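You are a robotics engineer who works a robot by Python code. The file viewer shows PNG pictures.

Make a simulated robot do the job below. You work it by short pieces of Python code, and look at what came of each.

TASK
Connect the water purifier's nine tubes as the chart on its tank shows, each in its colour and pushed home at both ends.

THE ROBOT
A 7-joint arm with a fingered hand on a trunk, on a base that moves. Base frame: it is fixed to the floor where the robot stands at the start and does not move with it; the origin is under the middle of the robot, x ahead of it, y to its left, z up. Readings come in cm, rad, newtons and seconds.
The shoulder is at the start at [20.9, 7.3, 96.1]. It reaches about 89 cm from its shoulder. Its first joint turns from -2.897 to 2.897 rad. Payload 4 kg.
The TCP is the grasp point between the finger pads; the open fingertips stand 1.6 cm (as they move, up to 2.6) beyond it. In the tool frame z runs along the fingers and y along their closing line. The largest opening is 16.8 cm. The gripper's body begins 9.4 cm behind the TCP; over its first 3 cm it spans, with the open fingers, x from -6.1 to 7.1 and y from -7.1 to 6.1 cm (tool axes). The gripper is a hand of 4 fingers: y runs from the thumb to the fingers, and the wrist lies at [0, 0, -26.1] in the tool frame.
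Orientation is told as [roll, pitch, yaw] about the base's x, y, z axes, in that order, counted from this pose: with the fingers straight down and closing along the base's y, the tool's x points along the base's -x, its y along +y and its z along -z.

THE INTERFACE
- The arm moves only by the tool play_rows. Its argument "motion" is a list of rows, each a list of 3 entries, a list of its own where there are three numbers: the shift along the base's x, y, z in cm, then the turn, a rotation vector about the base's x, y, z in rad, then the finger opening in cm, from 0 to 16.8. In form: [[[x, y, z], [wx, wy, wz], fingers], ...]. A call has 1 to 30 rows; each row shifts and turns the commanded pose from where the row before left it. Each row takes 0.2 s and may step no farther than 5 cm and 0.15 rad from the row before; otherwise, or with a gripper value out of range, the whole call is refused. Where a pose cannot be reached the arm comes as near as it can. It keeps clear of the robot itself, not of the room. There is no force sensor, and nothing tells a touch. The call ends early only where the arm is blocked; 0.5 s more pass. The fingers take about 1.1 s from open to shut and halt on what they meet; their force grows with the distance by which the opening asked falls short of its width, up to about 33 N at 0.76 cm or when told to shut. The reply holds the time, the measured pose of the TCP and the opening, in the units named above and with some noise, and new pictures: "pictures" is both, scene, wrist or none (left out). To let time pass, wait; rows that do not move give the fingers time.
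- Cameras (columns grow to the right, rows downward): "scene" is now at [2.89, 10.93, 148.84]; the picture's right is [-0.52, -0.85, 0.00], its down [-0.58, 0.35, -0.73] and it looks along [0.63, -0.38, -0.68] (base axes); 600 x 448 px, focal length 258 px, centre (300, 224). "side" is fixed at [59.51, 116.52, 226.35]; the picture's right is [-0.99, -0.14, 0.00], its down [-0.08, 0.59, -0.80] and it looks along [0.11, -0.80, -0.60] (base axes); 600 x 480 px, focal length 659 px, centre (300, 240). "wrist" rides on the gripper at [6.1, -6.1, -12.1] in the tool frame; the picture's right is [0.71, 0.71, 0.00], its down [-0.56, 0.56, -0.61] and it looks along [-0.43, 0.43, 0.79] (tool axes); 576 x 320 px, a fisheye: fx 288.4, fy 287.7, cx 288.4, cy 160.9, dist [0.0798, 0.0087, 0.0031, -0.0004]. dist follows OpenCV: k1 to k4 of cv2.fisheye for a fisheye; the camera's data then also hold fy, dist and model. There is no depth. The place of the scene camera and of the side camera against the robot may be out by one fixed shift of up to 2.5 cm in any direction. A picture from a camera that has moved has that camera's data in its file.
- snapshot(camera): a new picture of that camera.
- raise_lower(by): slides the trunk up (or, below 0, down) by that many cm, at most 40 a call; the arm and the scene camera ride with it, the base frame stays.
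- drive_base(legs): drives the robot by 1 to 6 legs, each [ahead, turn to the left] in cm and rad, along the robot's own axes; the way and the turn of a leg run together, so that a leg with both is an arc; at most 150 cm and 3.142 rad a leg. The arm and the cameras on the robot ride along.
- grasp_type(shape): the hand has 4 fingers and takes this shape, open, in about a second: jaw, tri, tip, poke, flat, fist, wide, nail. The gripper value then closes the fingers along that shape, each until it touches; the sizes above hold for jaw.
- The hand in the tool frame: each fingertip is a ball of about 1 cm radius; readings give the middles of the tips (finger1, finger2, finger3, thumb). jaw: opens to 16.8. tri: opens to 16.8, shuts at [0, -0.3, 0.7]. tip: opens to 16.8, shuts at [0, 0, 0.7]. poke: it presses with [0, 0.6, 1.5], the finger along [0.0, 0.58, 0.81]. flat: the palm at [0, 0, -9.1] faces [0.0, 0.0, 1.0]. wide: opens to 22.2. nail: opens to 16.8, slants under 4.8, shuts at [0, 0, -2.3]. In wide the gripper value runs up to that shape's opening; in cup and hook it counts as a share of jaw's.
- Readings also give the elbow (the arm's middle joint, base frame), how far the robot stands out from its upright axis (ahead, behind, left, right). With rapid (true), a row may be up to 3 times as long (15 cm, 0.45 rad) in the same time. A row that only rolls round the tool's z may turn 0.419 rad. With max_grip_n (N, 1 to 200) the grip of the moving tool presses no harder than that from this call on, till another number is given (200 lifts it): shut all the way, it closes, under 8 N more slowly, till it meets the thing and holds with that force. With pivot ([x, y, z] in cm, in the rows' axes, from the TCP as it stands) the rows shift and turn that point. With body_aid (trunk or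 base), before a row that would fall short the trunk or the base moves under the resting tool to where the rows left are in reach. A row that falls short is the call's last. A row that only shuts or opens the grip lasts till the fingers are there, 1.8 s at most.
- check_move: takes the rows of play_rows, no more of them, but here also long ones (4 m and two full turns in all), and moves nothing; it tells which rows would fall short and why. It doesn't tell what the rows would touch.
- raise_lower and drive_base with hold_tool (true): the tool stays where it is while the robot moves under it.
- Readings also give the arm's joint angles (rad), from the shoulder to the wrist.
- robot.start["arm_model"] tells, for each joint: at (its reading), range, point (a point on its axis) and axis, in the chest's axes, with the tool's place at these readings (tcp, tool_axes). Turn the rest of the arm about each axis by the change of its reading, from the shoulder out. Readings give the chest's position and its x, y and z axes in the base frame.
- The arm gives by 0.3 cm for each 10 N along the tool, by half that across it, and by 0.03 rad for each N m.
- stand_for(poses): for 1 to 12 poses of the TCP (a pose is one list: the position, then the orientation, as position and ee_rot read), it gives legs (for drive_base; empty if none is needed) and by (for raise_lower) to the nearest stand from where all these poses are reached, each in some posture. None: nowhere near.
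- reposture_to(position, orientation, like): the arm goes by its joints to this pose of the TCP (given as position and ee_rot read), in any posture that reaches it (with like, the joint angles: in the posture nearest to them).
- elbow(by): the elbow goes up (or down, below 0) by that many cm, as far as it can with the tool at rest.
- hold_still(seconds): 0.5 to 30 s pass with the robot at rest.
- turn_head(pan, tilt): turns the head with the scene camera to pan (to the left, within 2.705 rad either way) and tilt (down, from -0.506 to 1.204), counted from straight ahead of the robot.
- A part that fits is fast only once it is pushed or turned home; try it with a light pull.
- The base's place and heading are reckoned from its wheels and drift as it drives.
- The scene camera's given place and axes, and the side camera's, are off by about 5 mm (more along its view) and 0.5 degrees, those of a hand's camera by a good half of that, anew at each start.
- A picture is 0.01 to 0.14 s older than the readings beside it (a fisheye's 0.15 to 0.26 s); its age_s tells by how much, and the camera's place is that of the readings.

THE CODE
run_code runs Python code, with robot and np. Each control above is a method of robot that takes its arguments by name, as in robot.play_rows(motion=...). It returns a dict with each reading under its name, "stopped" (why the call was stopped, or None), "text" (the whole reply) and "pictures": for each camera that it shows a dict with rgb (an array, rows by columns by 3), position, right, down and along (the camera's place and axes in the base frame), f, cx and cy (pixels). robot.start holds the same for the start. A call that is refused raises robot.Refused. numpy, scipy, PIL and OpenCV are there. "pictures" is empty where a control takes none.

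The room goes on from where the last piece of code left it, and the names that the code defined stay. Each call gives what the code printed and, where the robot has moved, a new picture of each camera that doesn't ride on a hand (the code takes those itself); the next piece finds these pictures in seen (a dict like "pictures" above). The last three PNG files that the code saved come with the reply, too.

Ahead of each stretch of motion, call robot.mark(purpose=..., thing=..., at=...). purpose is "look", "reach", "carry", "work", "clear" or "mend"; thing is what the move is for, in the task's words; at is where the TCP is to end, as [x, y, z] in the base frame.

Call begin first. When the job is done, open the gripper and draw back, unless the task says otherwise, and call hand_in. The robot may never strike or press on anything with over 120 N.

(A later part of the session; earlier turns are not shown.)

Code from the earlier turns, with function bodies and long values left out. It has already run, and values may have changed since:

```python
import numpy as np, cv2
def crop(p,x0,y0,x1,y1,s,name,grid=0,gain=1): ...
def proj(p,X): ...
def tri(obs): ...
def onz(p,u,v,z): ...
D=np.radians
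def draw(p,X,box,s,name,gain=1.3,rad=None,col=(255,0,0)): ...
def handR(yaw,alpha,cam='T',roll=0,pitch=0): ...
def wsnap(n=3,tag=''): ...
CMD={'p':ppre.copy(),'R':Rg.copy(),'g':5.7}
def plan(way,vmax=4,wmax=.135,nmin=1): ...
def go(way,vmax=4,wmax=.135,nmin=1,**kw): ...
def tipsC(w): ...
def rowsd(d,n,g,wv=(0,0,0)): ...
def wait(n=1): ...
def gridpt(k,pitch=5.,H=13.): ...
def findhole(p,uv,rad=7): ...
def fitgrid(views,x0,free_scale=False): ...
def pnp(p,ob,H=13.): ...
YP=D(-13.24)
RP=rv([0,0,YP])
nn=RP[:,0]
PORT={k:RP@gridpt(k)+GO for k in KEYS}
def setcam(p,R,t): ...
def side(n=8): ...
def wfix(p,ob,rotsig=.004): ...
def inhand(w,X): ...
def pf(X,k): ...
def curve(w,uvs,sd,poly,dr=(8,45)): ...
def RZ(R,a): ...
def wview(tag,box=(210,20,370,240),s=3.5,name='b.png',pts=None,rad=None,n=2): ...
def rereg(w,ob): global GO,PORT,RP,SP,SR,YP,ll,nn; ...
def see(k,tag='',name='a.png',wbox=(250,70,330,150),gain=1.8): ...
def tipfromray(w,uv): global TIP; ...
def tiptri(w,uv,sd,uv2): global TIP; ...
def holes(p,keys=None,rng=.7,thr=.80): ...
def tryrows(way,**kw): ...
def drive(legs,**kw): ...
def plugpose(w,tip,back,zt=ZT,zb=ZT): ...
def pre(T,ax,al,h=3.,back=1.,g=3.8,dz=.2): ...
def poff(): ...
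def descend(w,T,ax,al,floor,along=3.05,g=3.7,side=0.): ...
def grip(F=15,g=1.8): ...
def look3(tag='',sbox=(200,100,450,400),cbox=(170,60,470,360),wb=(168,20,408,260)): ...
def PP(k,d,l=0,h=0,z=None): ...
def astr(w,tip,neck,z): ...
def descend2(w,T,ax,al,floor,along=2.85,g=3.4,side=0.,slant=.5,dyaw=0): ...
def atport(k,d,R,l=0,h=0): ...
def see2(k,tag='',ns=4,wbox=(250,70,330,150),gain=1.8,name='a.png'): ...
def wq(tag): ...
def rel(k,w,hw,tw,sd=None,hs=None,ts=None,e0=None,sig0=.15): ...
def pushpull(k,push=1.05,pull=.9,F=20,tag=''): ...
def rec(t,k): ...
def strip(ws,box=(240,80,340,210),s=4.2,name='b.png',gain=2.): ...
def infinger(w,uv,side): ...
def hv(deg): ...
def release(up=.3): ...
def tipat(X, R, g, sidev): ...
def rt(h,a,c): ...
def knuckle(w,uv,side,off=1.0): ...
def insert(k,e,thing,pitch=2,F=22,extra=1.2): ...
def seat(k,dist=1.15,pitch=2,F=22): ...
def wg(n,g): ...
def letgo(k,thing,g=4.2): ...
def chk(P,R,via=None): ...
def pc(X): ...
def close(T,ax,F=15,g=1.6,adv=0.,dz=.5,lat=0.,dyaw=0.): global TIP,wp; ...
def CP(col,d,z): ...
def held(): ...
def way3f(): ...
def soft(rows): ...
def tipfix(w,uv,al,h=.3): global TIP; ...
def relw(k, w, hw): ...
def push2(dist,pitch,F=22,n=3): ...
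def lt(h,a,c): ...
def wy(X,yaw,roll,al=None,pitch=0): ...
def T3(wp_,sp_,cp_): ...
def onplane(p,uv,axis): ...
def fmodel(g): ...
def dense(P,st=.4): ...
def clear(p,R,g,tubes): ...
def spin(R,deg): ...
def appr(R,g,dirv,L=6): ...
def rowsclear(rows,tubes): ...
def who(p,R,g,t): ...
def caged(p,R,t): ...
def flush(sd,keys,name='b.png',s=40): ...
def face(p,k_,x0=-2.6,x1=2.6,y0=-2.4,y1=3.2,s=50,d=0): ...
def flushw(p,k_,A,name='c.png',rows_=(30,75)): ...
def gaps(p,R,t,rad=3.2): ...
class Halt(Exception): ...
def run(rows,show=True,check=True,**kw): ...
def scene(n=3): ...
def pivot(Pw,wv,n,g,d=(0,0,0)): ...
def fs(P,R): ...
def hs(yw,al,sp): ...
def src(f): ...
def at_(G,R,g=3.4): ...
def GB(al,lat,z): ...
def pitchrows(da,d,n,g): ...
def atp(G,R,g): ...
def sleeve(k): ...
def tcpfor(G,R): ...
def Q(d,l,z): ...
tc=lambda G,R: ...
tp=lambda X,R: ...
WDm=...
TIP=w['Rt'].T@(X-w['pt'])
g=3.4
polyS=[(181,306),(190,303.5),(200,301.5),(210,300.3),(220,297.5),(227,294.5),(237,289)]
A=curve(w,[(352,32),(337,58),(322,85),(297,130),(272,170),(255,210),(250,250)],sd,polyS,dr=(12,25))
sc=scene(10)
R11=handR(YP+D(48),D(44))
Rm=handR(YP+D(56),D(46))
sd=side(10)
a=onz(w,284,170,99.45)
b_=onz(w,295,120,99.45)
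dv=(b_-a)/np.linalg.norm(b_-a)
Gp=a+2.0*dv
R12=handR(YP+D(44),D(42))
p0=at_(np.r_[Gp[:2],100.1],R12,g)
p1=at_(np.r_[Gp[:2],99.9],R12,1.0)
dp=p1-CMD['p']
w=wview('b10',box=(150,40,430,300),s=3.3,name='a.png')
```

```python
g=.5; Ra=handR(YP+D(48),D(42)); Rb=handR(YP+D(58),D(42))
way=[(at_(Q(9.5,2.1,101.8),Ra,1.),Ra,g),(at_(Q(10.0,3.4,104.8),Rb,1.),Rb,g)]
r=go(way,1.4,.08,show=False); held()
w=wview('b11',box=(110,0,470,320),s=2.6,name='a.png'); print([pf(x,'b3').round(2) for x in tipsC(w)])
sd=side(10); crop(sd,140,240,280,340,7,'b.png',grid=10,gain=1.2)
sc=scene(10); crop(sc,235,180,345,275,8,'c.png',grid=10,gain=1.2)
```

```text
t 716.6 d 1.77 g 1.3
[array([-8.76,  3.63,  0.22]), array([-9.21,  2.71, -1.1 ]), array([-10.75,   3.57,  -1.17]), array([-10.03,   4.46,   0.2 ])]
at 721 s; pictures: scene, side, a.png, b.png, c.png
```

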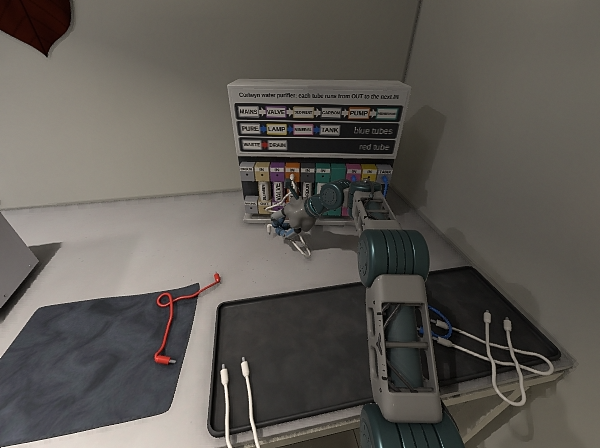

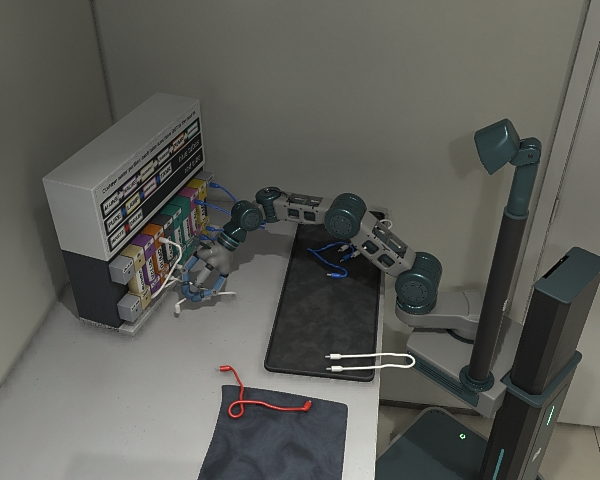

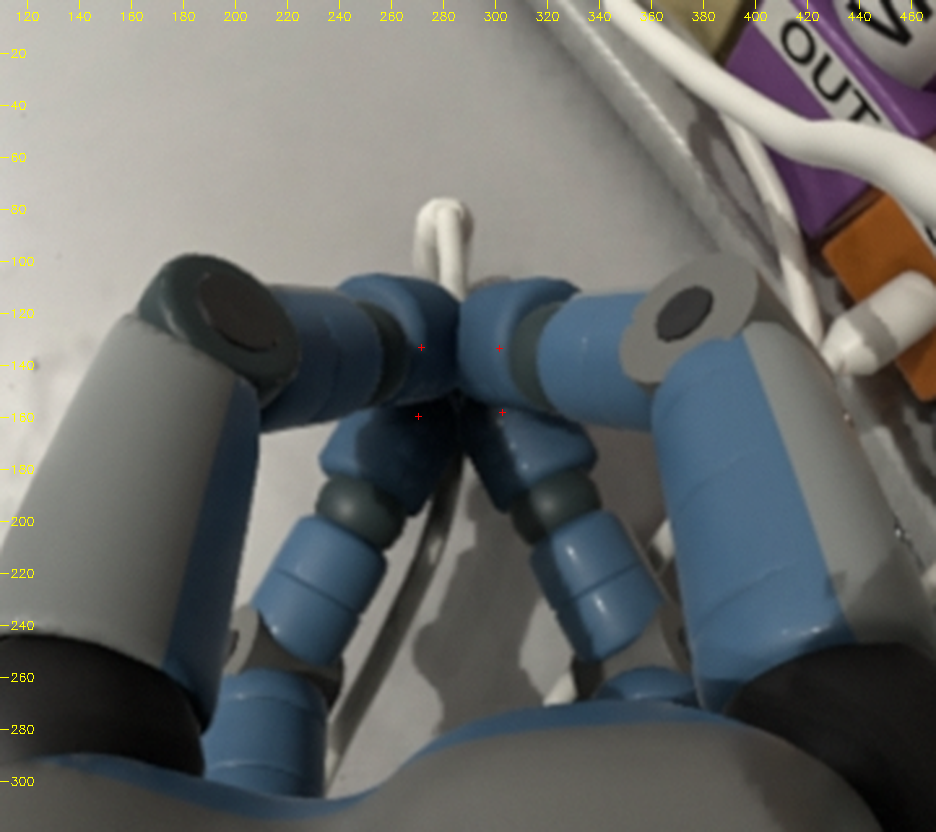

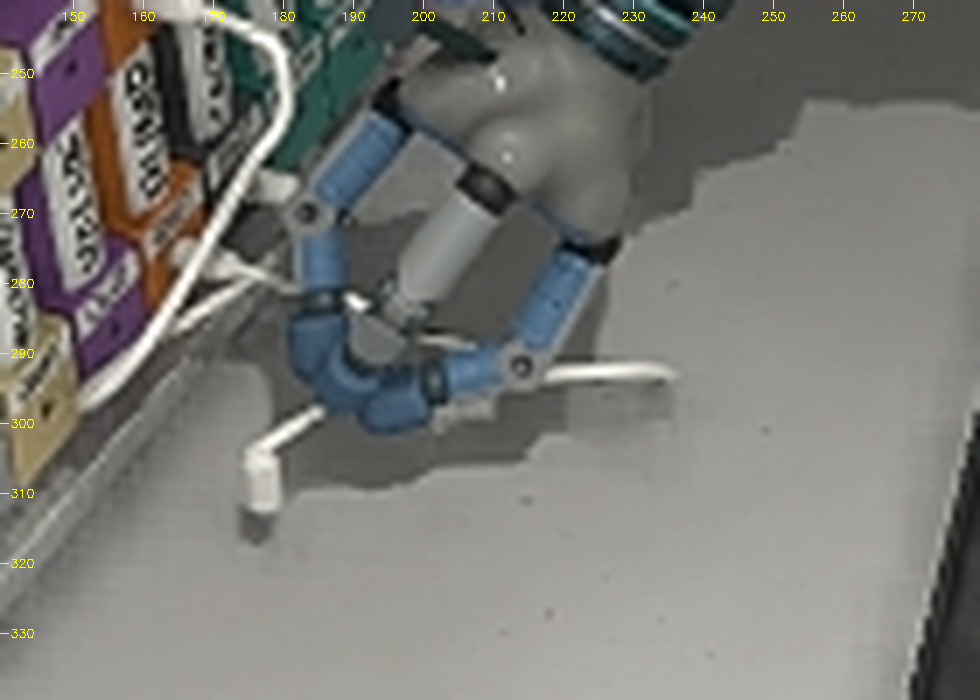

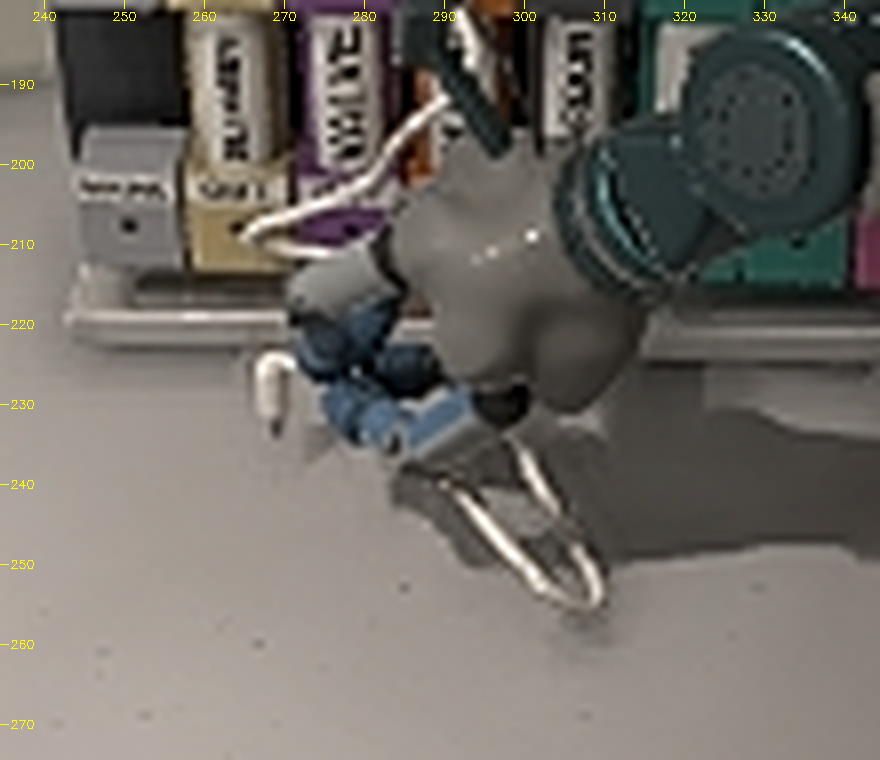

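```python
X,e=tri([(sd,176.5,316.5),(sc,269,234)]); print(pf(X,'b3').round(2),X,e)
Gn=tipsC(w)[1:3].mean(0); gap=X[2]-99.1; z0=Gn[2]-max(gap,0)-.2; print(gap,z0)
Rc=handR(YP+D(63),D(43)); bk=np.array([.62,-.785]); G0=np.array([10.6,3.3])
way=[(at_(Q(*G0,z0+.3),Rb,1.0),Rb,.5)]
for s,dz in ((.5,.15),(2.0,.7),(3.4,2.0),(4.0,3.3)):
    way.append((at_(Q(*(G0+s*bk),z0-dz),Rc,1.0),Rc,.5))
way.append((at_(Q(*(G0+4.1*bk),100.15),Rc,1.0),Rc,.5))
r=go(way,1.3,.08,show=False); held()
g=3.4; Rc2=handR(YP+D(62),D(46)); pa=at_(Q(*(G0+3.9*bk),100.25),Rc,g); dp=pa-CMD['p']
robot.mark(purpose='reach',thing='white tube, second plug',at=Q(9,6,101).tolist())
r=run(rowsd(dp*.5,1,2.2)+rowsd(dp*.5,1,g)+rowsd([0,0,0],1,g),max_grip_n=20,show=False); held()
w=wview('b12',box=(110,0,470,320),s=2.6,name='a.png'); print([pf(x,'b3').round(2) for x in tipsC(w)])
sd=side(10); crop(sd,140,240,280,340,7,'b.png',grid=10,gain=1.2)
```

```text
[-7.21  7.81 -6.23] [108.55 -10.84  99.82] [0.06, 0.06]
0.7183256767649908 103.99275275898404
t 725.3 d 1.77 g 1.29
t 726.4 d 3.83 g 3.44
[array([-10.27,   1.3 ,  -3.18]), array([-11.35,  -1.02,  -5.86]), array([-14.75,   0.74,  -5.93]), array([-13.5 ,   2.92,  -3.04])]
at 727 s; pictures: scene, side, a.png, b.png
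```

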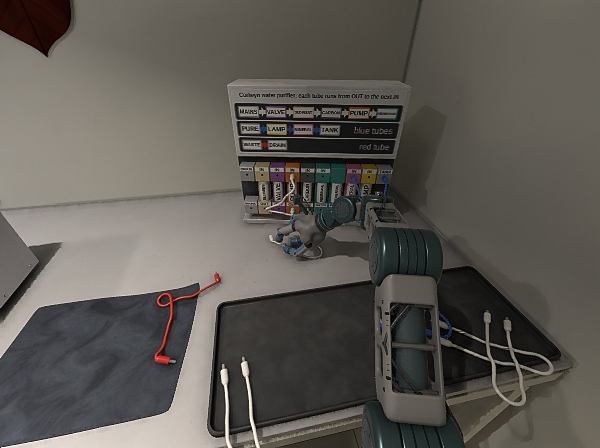

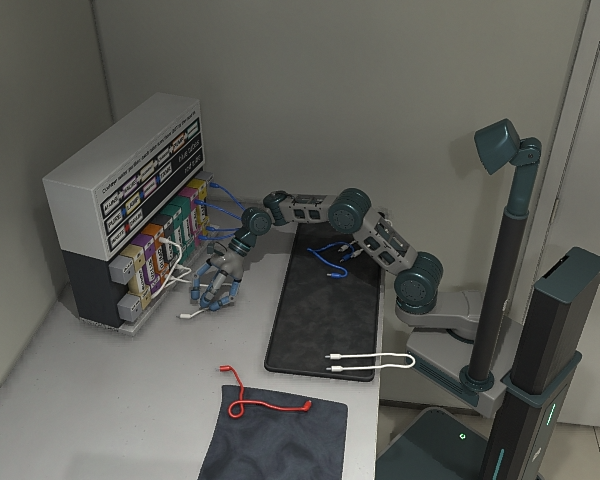

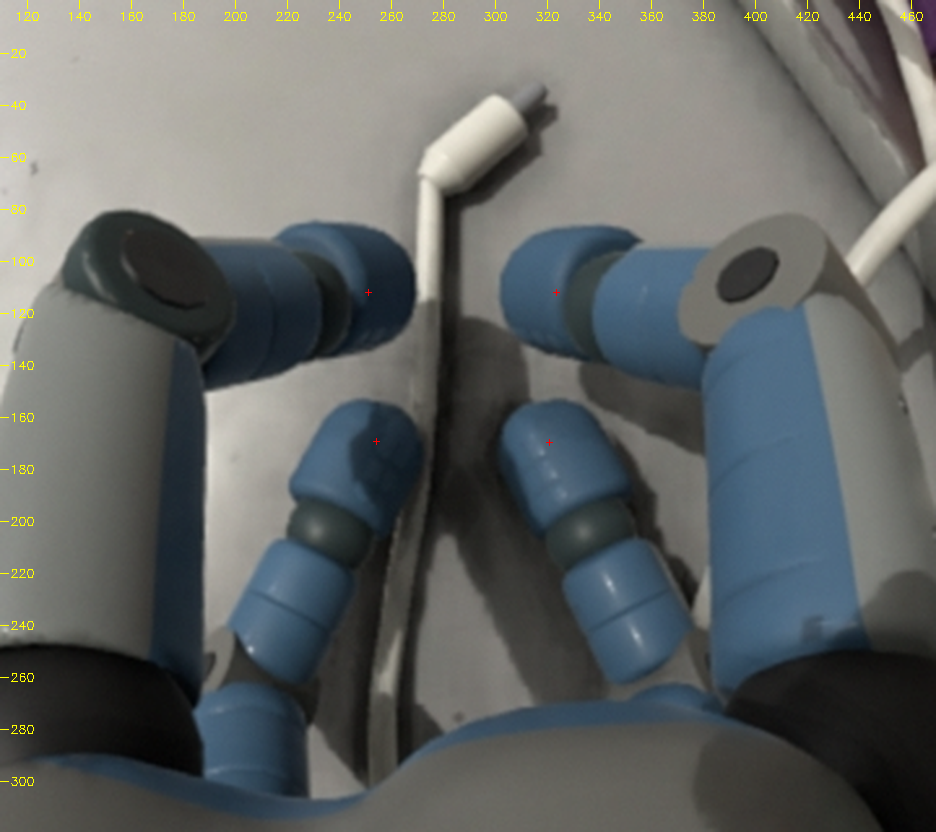

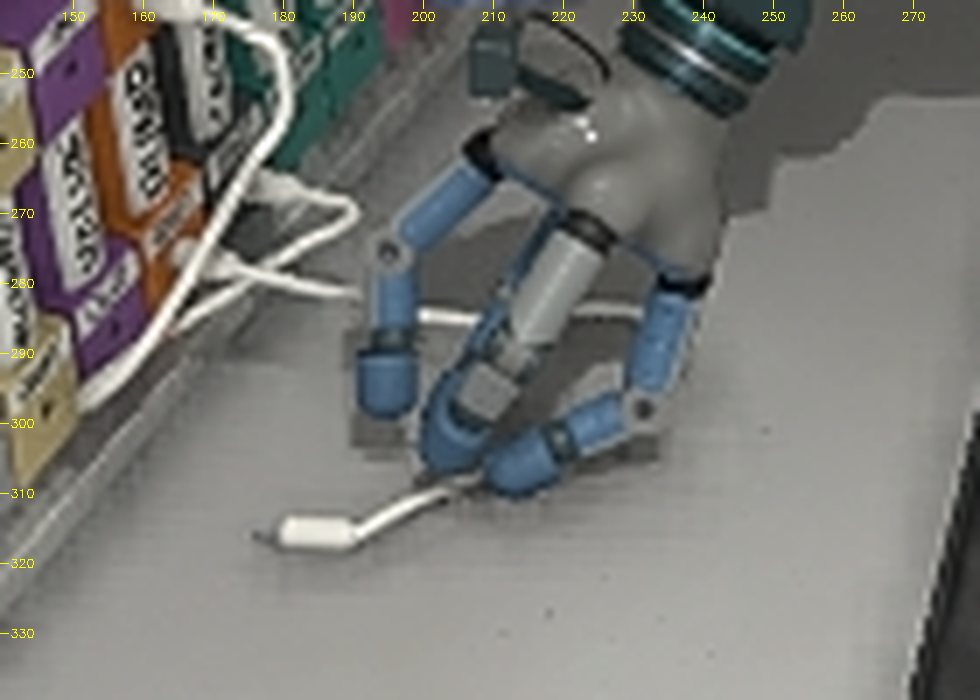

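```python
T,ax=plugpose(w,(319,34),(275,67),99.75,99.75); N=T-4.05*ax; print(pf(T,'b3'),pf(N,'b3'))
Rm=handR(YP+D(58),D(48)); Rg=handR(YP+D(50),D(47)); hd=np.array([np.cos(YP+D(50)),np.sin(YP+D(50)),0])
G=N+.3*hd; G[2]=100.15; Gn=tipsC(w)[1:3].mean(0); Gm=.5*(G+Gn); Gm[2]=100.25
r=go([(at_(Gn+.15*(G-Gn)+[0,0,.1]+.4*np.array([-hd[1],hd[0],0]),Rm,g),Rm,g),(at_(G,Rg,g),Rg,g)],1.3,.07,show=False); held()
w=wview('b13',box=(190,60,390,260),s=4.5,name='a.png')
print([pf(x,'b3').round(2) for x in tipsC(w)],tipsC(w)[:,2])
```

```text
tip [108.61 -11.58  99.75] len 3.87 heading 0.5
[-6.97  7.11 -6.3 ] [-10.9    6.13  -6.3 ]
t 728.6 d 3.83 g 3.44
[array([-7.82,  6.95, -3.37]), array([-9.49,  4.77, -5.87]), array([-12.42,   7.23,  -5.94]), array([-10.6 ,   9.24,  -3.23])] [102.68 100.18 100.11 102.82]
at 729 s; pictures: scene, side, a.png
```

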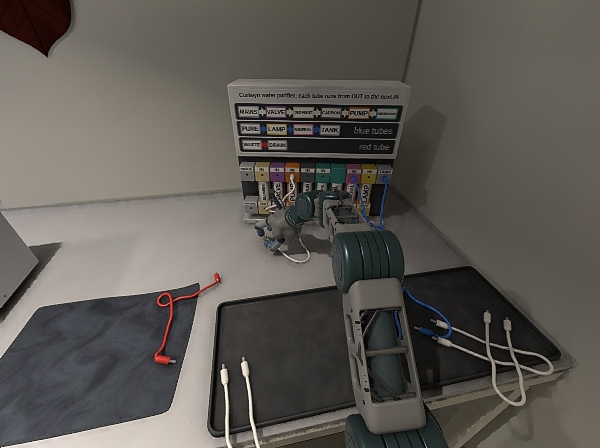

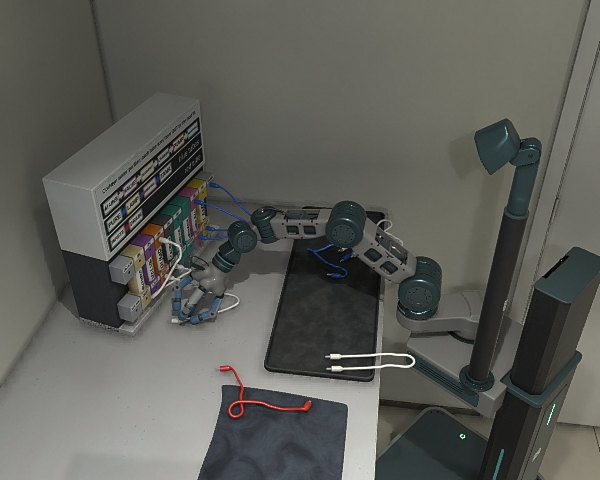

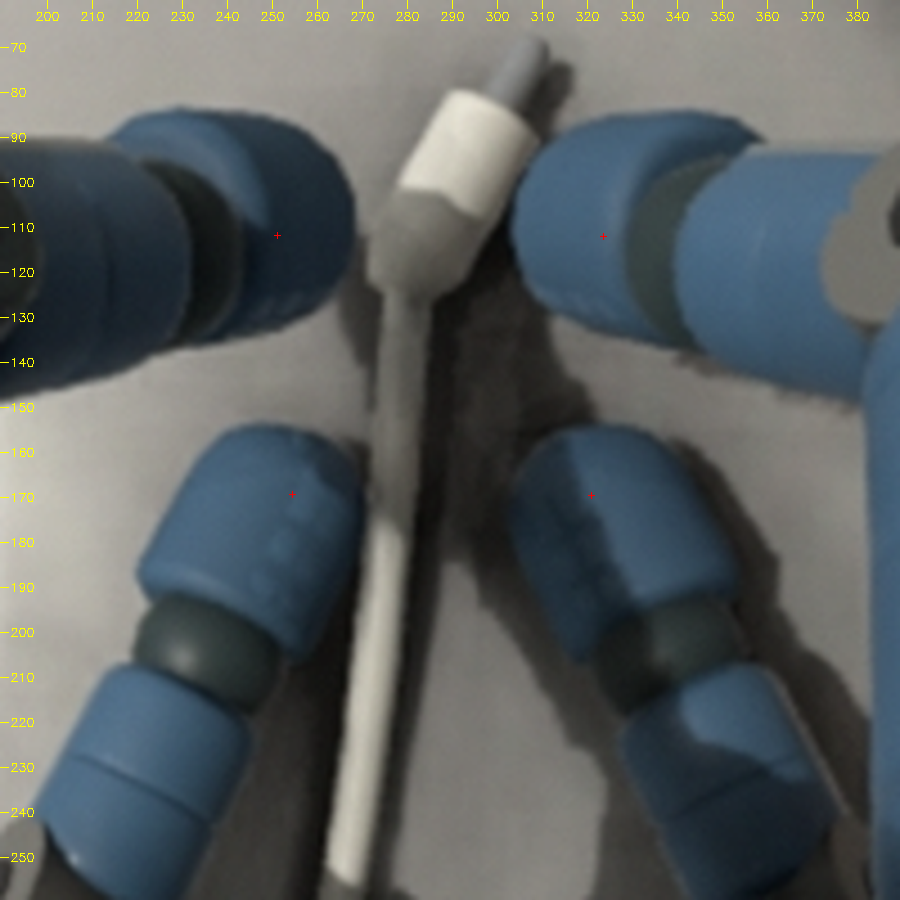

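```python
T,ax=astr(w,(308.5,68),(279.5,124.5),99.75); print(pf(T,'b3'))
yw=np.arctan2(ax[1],ax[0]); Rg=handR(yw+D(6),D(39)); Rm=handR(yw+D(16),D(45)); lv=np.array([-ax[1],ax[0],0])
Gn=tipsC(w)[1:3].mean(0); ml=w['Rt'].T@(Gn-w['pt']); offp=w['pt']-CMD['p']; print(offp)
tc=lambda G,R:G-R@ml-offp*[.7,.7,1]
G=T-3.15*ax; G[2]=100.06; N=T-4.05*ax; Gm=N-.9*hd; Gm[2]=100.15
r=go([(tc(Gm,Rm),Rm,g),(tc(G,Rg),Rg,g)],.9,.07,show=False); held()
w=wview('b14',box=(190,60,390,260),s=4.5,name='a.png')
print([pf(x,'b3').round(2) for x in tipsC(w)],tipsC(w)[:,2])
```

```text
tip [110.36  -8.96  99.75] len 4.05 heading 10.5
along 6.28 lat 1.64 h 0.4
[-5.89 10.06 -6.3 ]
[-0.26 -0.22  0.06]
t 730.4 d 3.76 g 3.44
[array([-5.63,  8.42, -3.  ]), array([-7.62,  7.14, -5.85]), array([-9.45, 10.43, -5.87]), array([-7.47, 11.52, -2.87])] [103.05 100.2  100.18 103.18]
at 730 s; pictures: scene, side, a.png
```

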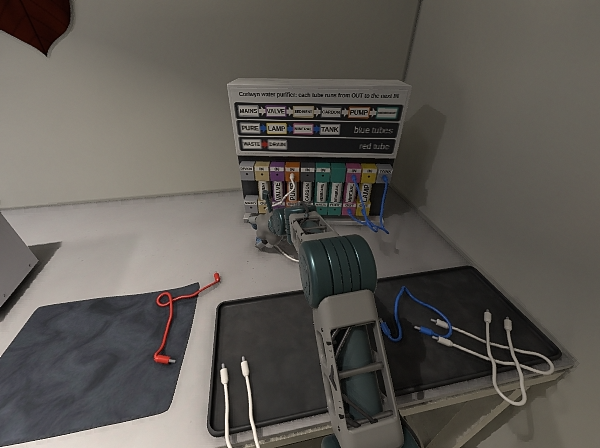

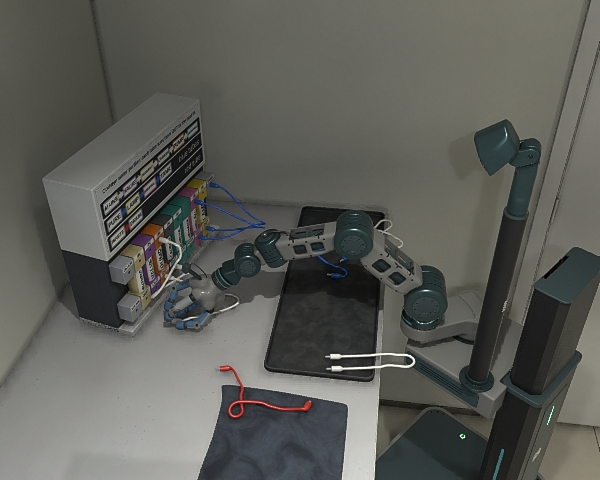

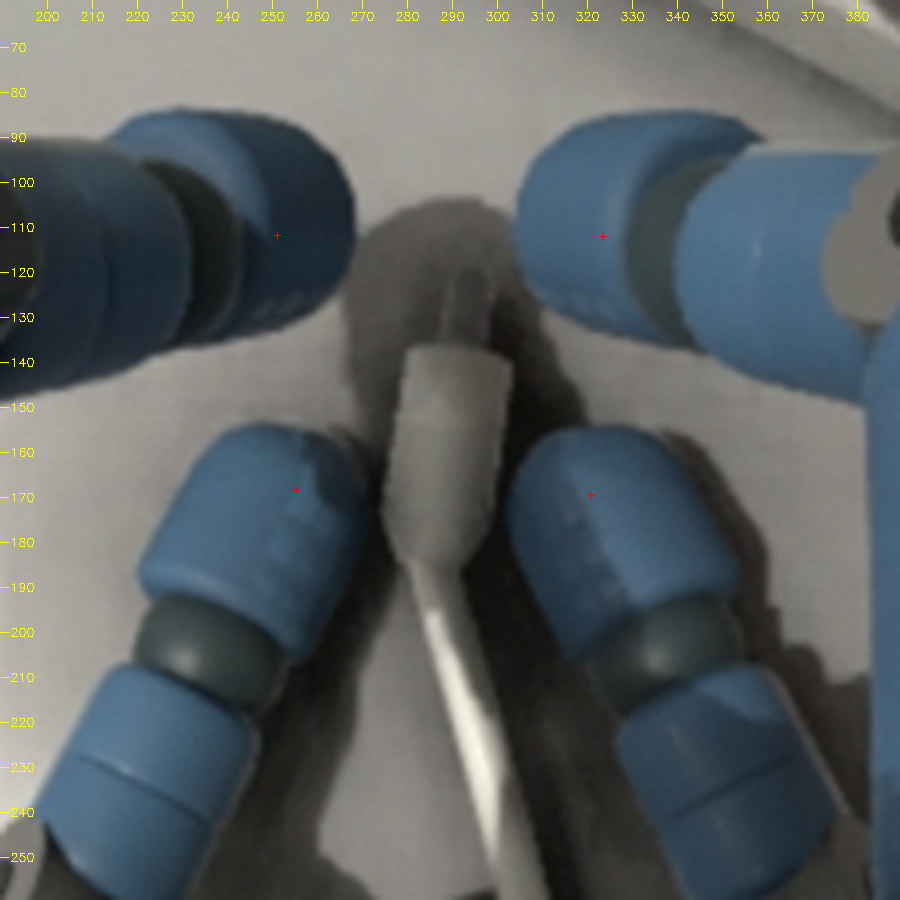

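```python
T,ax=astr(w,(294.5,119.5),(285,186),99.75)
Gn=tipsC(w)[1:3].mean(0)
r=run(pivot(Gn,[0,0,-D(5)],2,g,d=[0,0,-.22]),show=False)
w=wq('low'); print(tipsC(w)[:,2], 'cmd-act',(CMD['p']-w['pt']).round(2))
axh=close(T,ax,F=15,g=1.5,dz=.52); print(held())
w=wview('b15',box=(190,60,390,260),s=4.5,name='a.png',pts=[wp['pt']+wp['Rt']@TIP]); print(tipsC(w)[:,2], 'cmd-act',(CMD['p']-w['pt']).round(2))
```

```text
tip [110.68  -9.04  99.75] len 4.17 heading 8.6
along 3.24 lat 0.05 h 0.44
[102.77  99.99  99.89 102.89] cmd-act [-0.03  0.26 -0.09]
along 3.05 h 0.33 g 2.94 [[0.43, -0.43, -0.12], [-1.22, -1.27, 0.42], [-1.32, 1.24, 0.41], [1.01, 0.98, 0.11]] TIP [ 0.42 -0.16  2.97] [290.09 114.13]
t 731.9 d 2.51 g 2.94
True
[101.73 100.11 100.04 102.04] cmd-act [-0.02  0.29 -0.12]
at 733 s; pictures: scene, side, a.png
```

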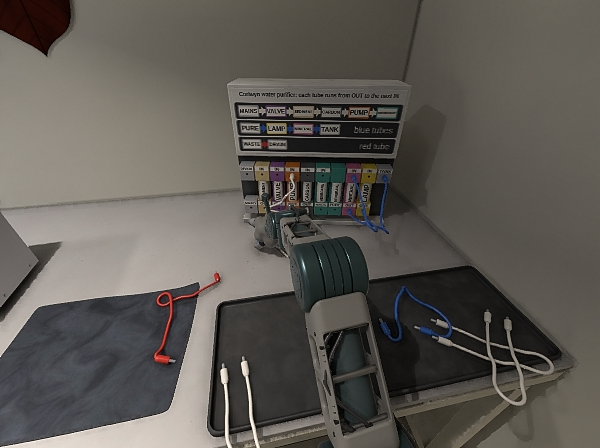

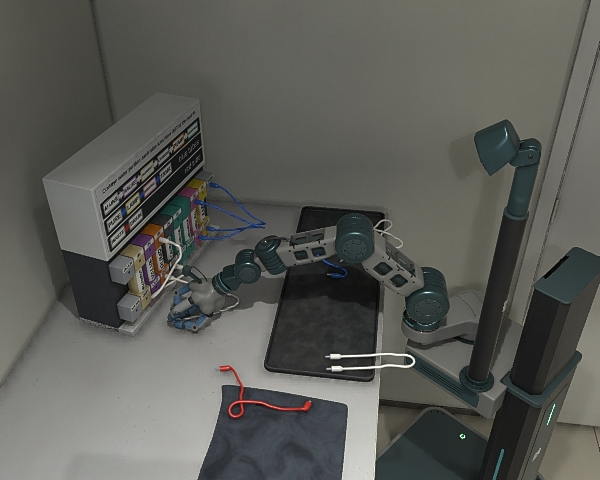

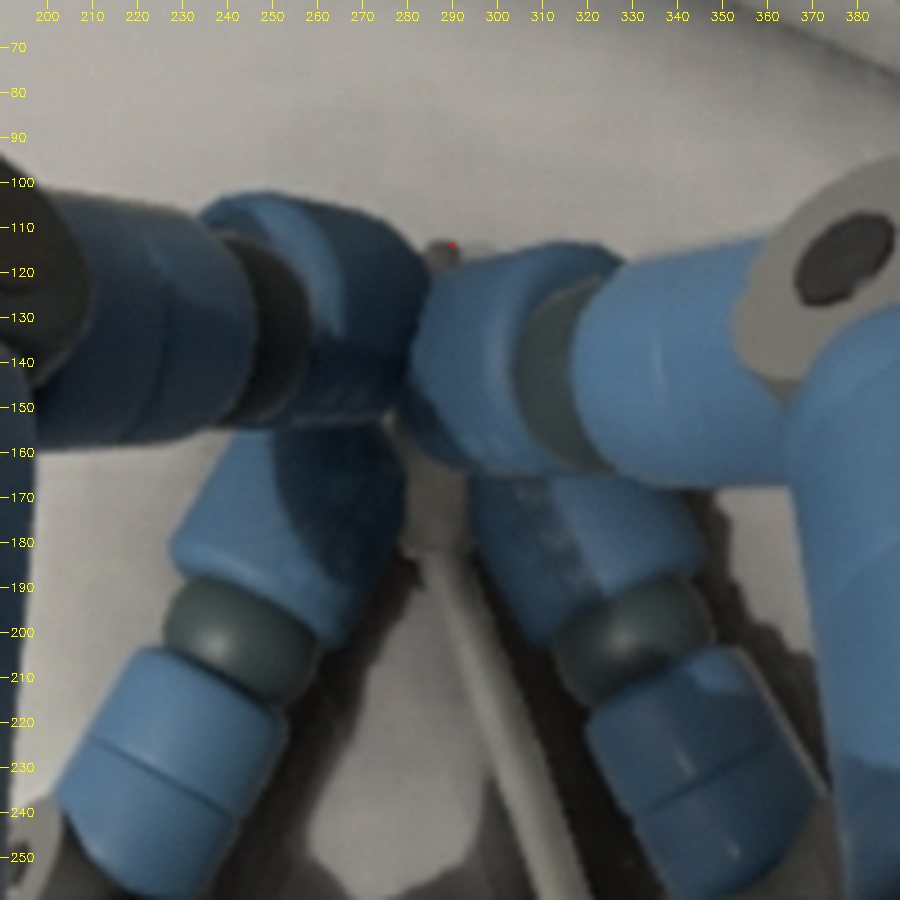

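```python
tipfix(w,(287.5,113.5),39,h=.33); g=1.5
R0=CMD['R'].copy(); Rt5=handR(YP,D(38),roll=D(14)); Ra=handR(YP+D(26),D(39),roll=D(3)); Rb=handR(YP+D(14),D(38),roll=D(9))
tp=lambda X,R:X-R@TIP
way=[(CMD['p']+[0,0,1.5]-.5*nn,R0,g),(tp(Q(9.5,8,105),R0),R0,g),(tp(Q(11,4.5,110),Ra),Ra,g),(tp(Q(10.5,-2.5,114.5),Rb),Rb,g),(tp(Q(6.5,-9,118.3),Rt5),Rt5,g),(atport('t5',1.3,Rt5),Rt5,g)]
rows=plan(way,2.2,.1); print(len(rows),rowsclear(rows,{'wd':WDm}))
robot.mark(purpose='carry',thing='white tube, second plug to MEMBRANE IN',at=way[-1][0].tolist())
r=run(rows[:4],show=False)
if held():
    r=run(rows[4:],show=False); held()
    w,sd=see2('t5','pre t5',ns=16,wbox=(240,70,340,200))
    crop(sd,172,208,198,234,34,'b.png',grid=2,gain=1.15)
```

```text
TIP [ 0.42 -0.01  3.03]
18 {'wd': 3.2, 'tab': 0.2, 'face': 1.7}
t 734.3 d 2.51 g 2.95
t 738.0 d 2.51 g 2.95
pre t5 ['t5', 't8'] res 0.01 tip [-1.31 -0.04  0.07] off cmd [-0.01 -0.05  0.07] chest [ 0.17 -0.12  0.06] g 2.95 [[0.43, -0.43, -0.12], [-1.22, -1.27, 0.42], [-1.32, 1.24, 0.41], [1.01, 0.98, 0.11]]
at 742 s; pictures: scene, side, a.png, b.png
```

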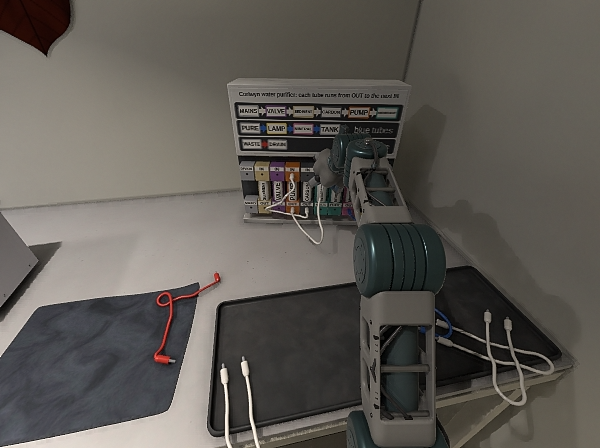

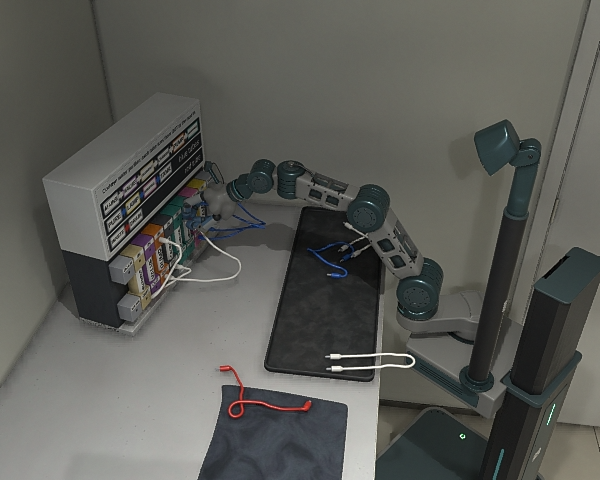

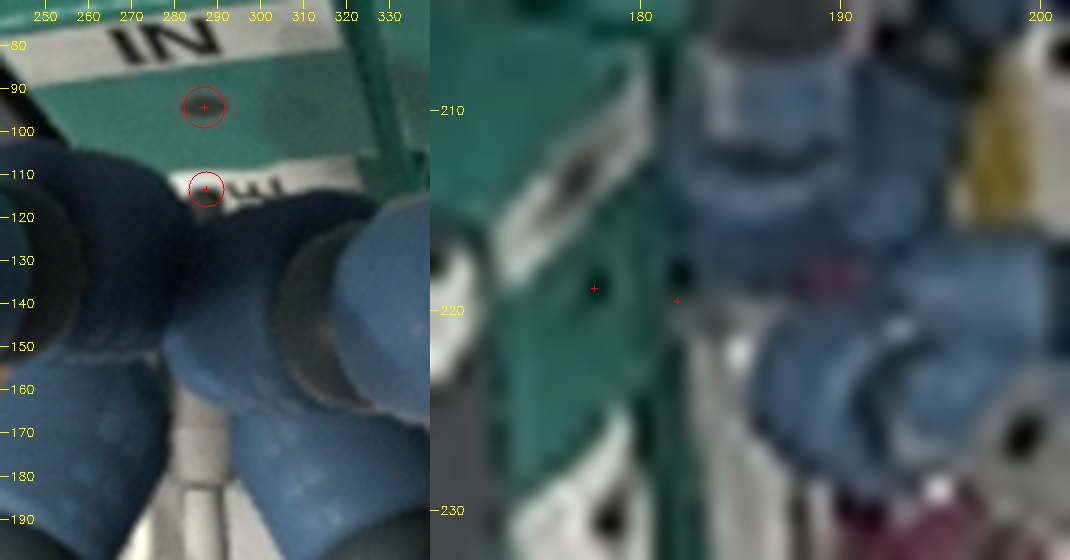

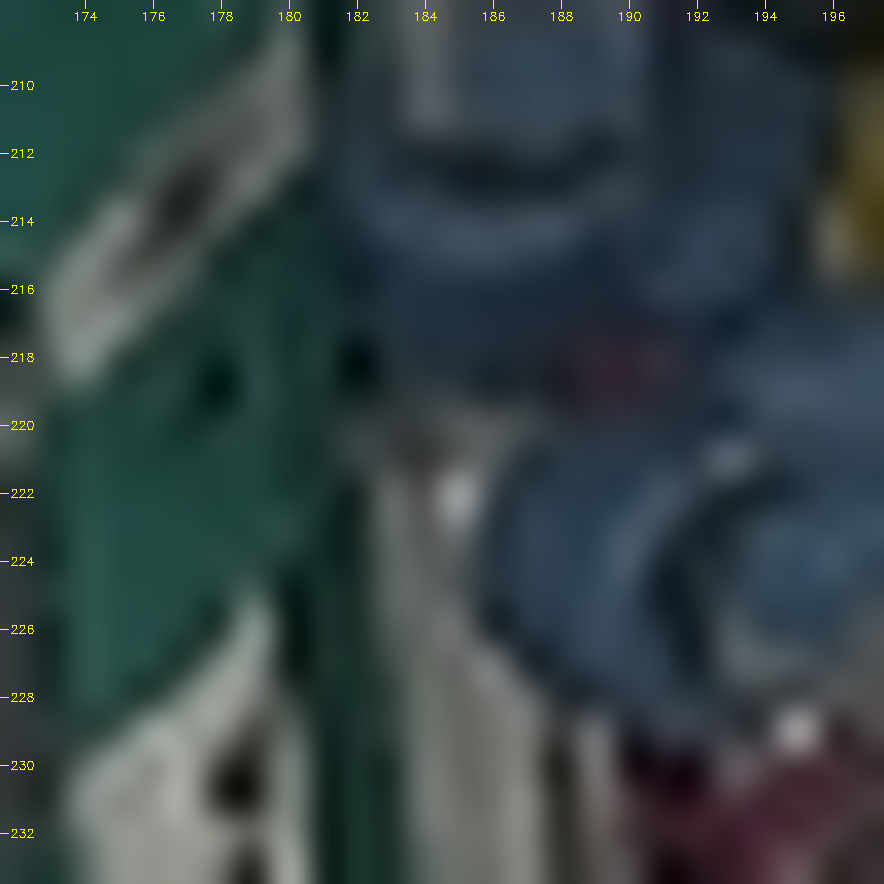

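```python
print(proj(sd,Q(6.97,7.11,99.75)),'seen 176.1,316.7'); print(proj(sd,np.array([107.33,-11.54,99.75])),'seen 181.3,315.3')
print(proj(sd,tipsC(w)), w['corr'])
sd=side(40)
X=w['pt']+w['Rt']@TIP; axw=w['Rt']@axh
print('axis',RP.T@axw)
draw(sd,[PP('t3',0),PP('t3',1),PP('t3',2),PP('t3',2.8),PP('t4',0),PP('t2',0)],(148,222,180,254),25,'a.png',1.2,rad=[.65,.65,.65,.3,.3,.3])
draw(sd,[X,X-1.3*axw,X-2*axw,PORT['t5']],(172,208,198,234),32,'b.png',1.6,rad=[.25,.65,.65,.3])
import matplotlib
```

```text
[176.89 314.54] seen 176.1,316.7
[181.4  315.04] seen 181.3,315.3
[[190.63 214.47]
 [193.82 219.39]
 [189.63 222.53]
 [186.43 214.6 ]] [ 0.08  0.17  0.18 -0.   -0.    0.  ]
axis [ 1.   -0.05  0.  ]
Traceback (most recent call last):
  File "code370", line 8, in <module>
    import matplotlib
ModuleNotFoundError: No module named 'matplotlib'
at 749 s; pictures: a.png, b.png
```

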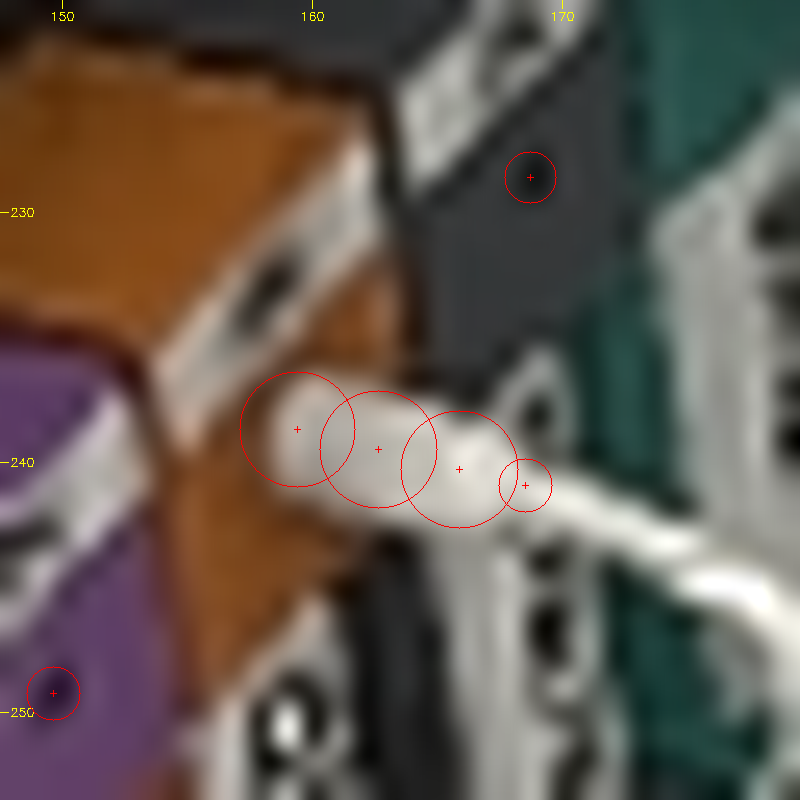

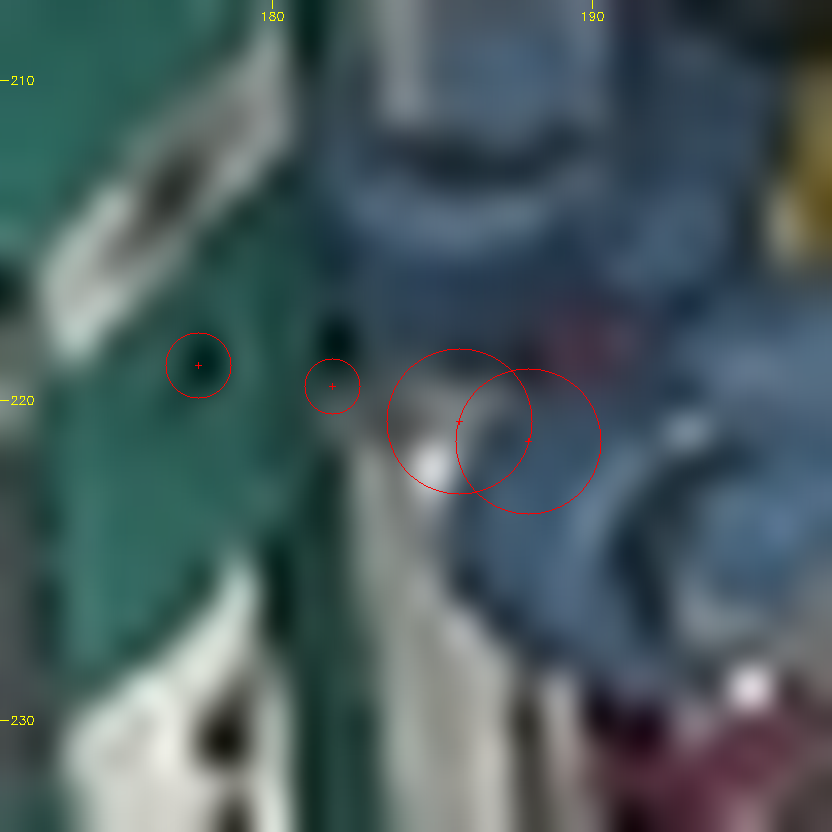

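```python
robot.mark(purpose='work',thing='white tube, plug into MEMBRANE IN',at=list(CMD['p']+nn*1.9))
r=run(rowsd(RP@np.array([1.0,.04,.03]),3,1.5),show=False); held()
w,sd=see2('t5','near t5',ns=16,wbox=(255,90,320,190),gain=2.2)
w2=wsnap(6,'c1'); crop(w2,268,96,308,128,22,'b.png',grid=5,gain=2.5)
```

```text
t 749.9 d 2.51 g 2.95
near t5 ['t8'] res -1 tip [-0.36 -0.29  0.01] off cmd [-0.06 -0.32 -0.01] chest [ 0.17 -0.12  0.06] g 2.95 [[0.43, -0.43, -0.12], [-1.22, -1.27, 0.42], [-1.32, 1.24, 0.41], [1.01, 0.98, 0.11]]
at 755 s; pictures: scene, side, a.png, b.png
```

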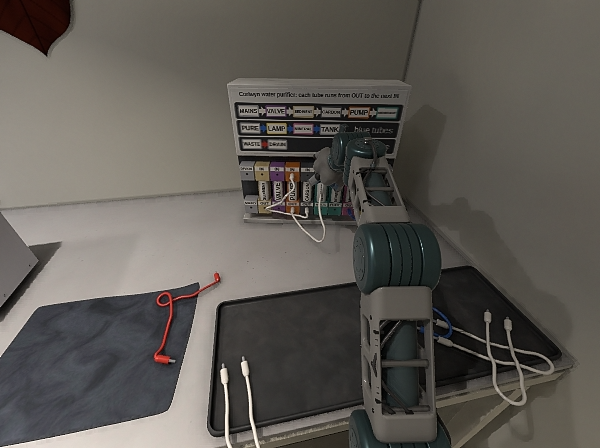

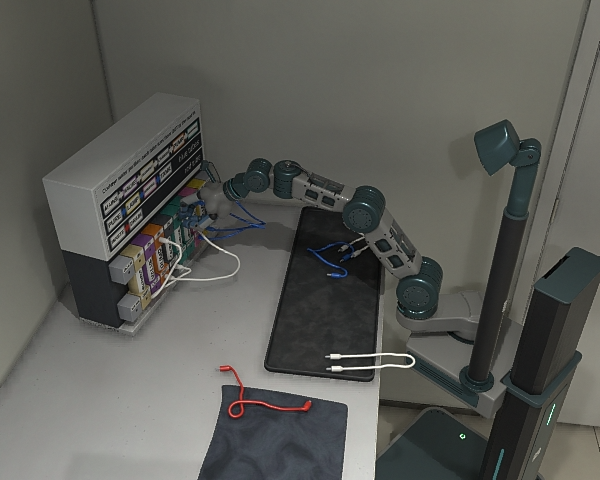

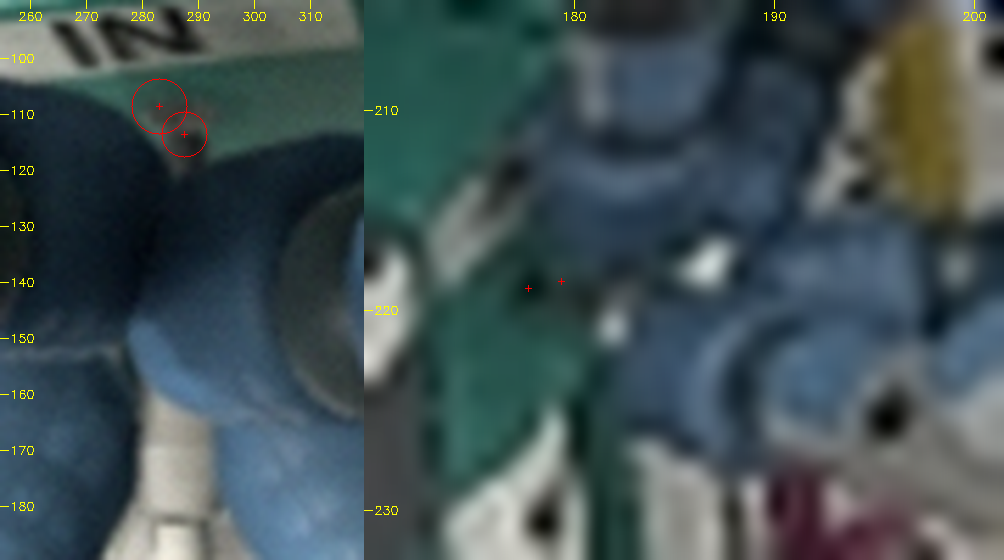

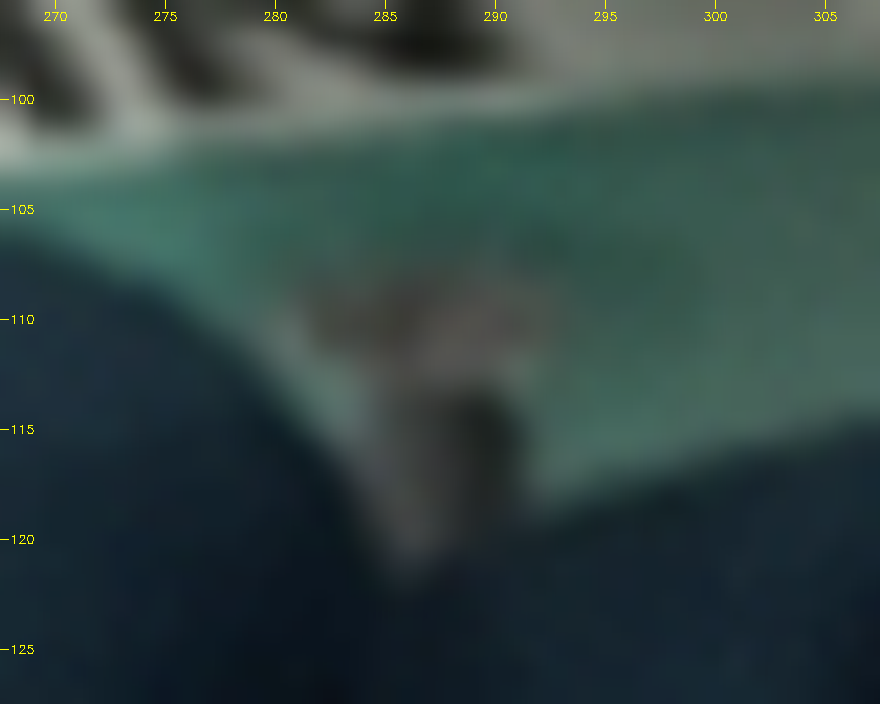

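```python
r=run(rowsd(RP@np.array([.55,.05,0]),2,1.5)+wait(1),show=False,check=False); held()
w2=wsnap(4,'c2'); crop(w2,260,96,316,190,9,'a.png',grid=10,gain=2.2); print(RP.T@(w2['pt']-CMD['p']))
sd=side(16); crop(sd,170,208,196,234,30,'b.png',grid=2,gain=1.3)
```

```text
t 758.0 d 2.51 g 2.95
[ 0.06 -0.24  0.07]
at 761 s; pictures: scene, side, a.png, b.png
```

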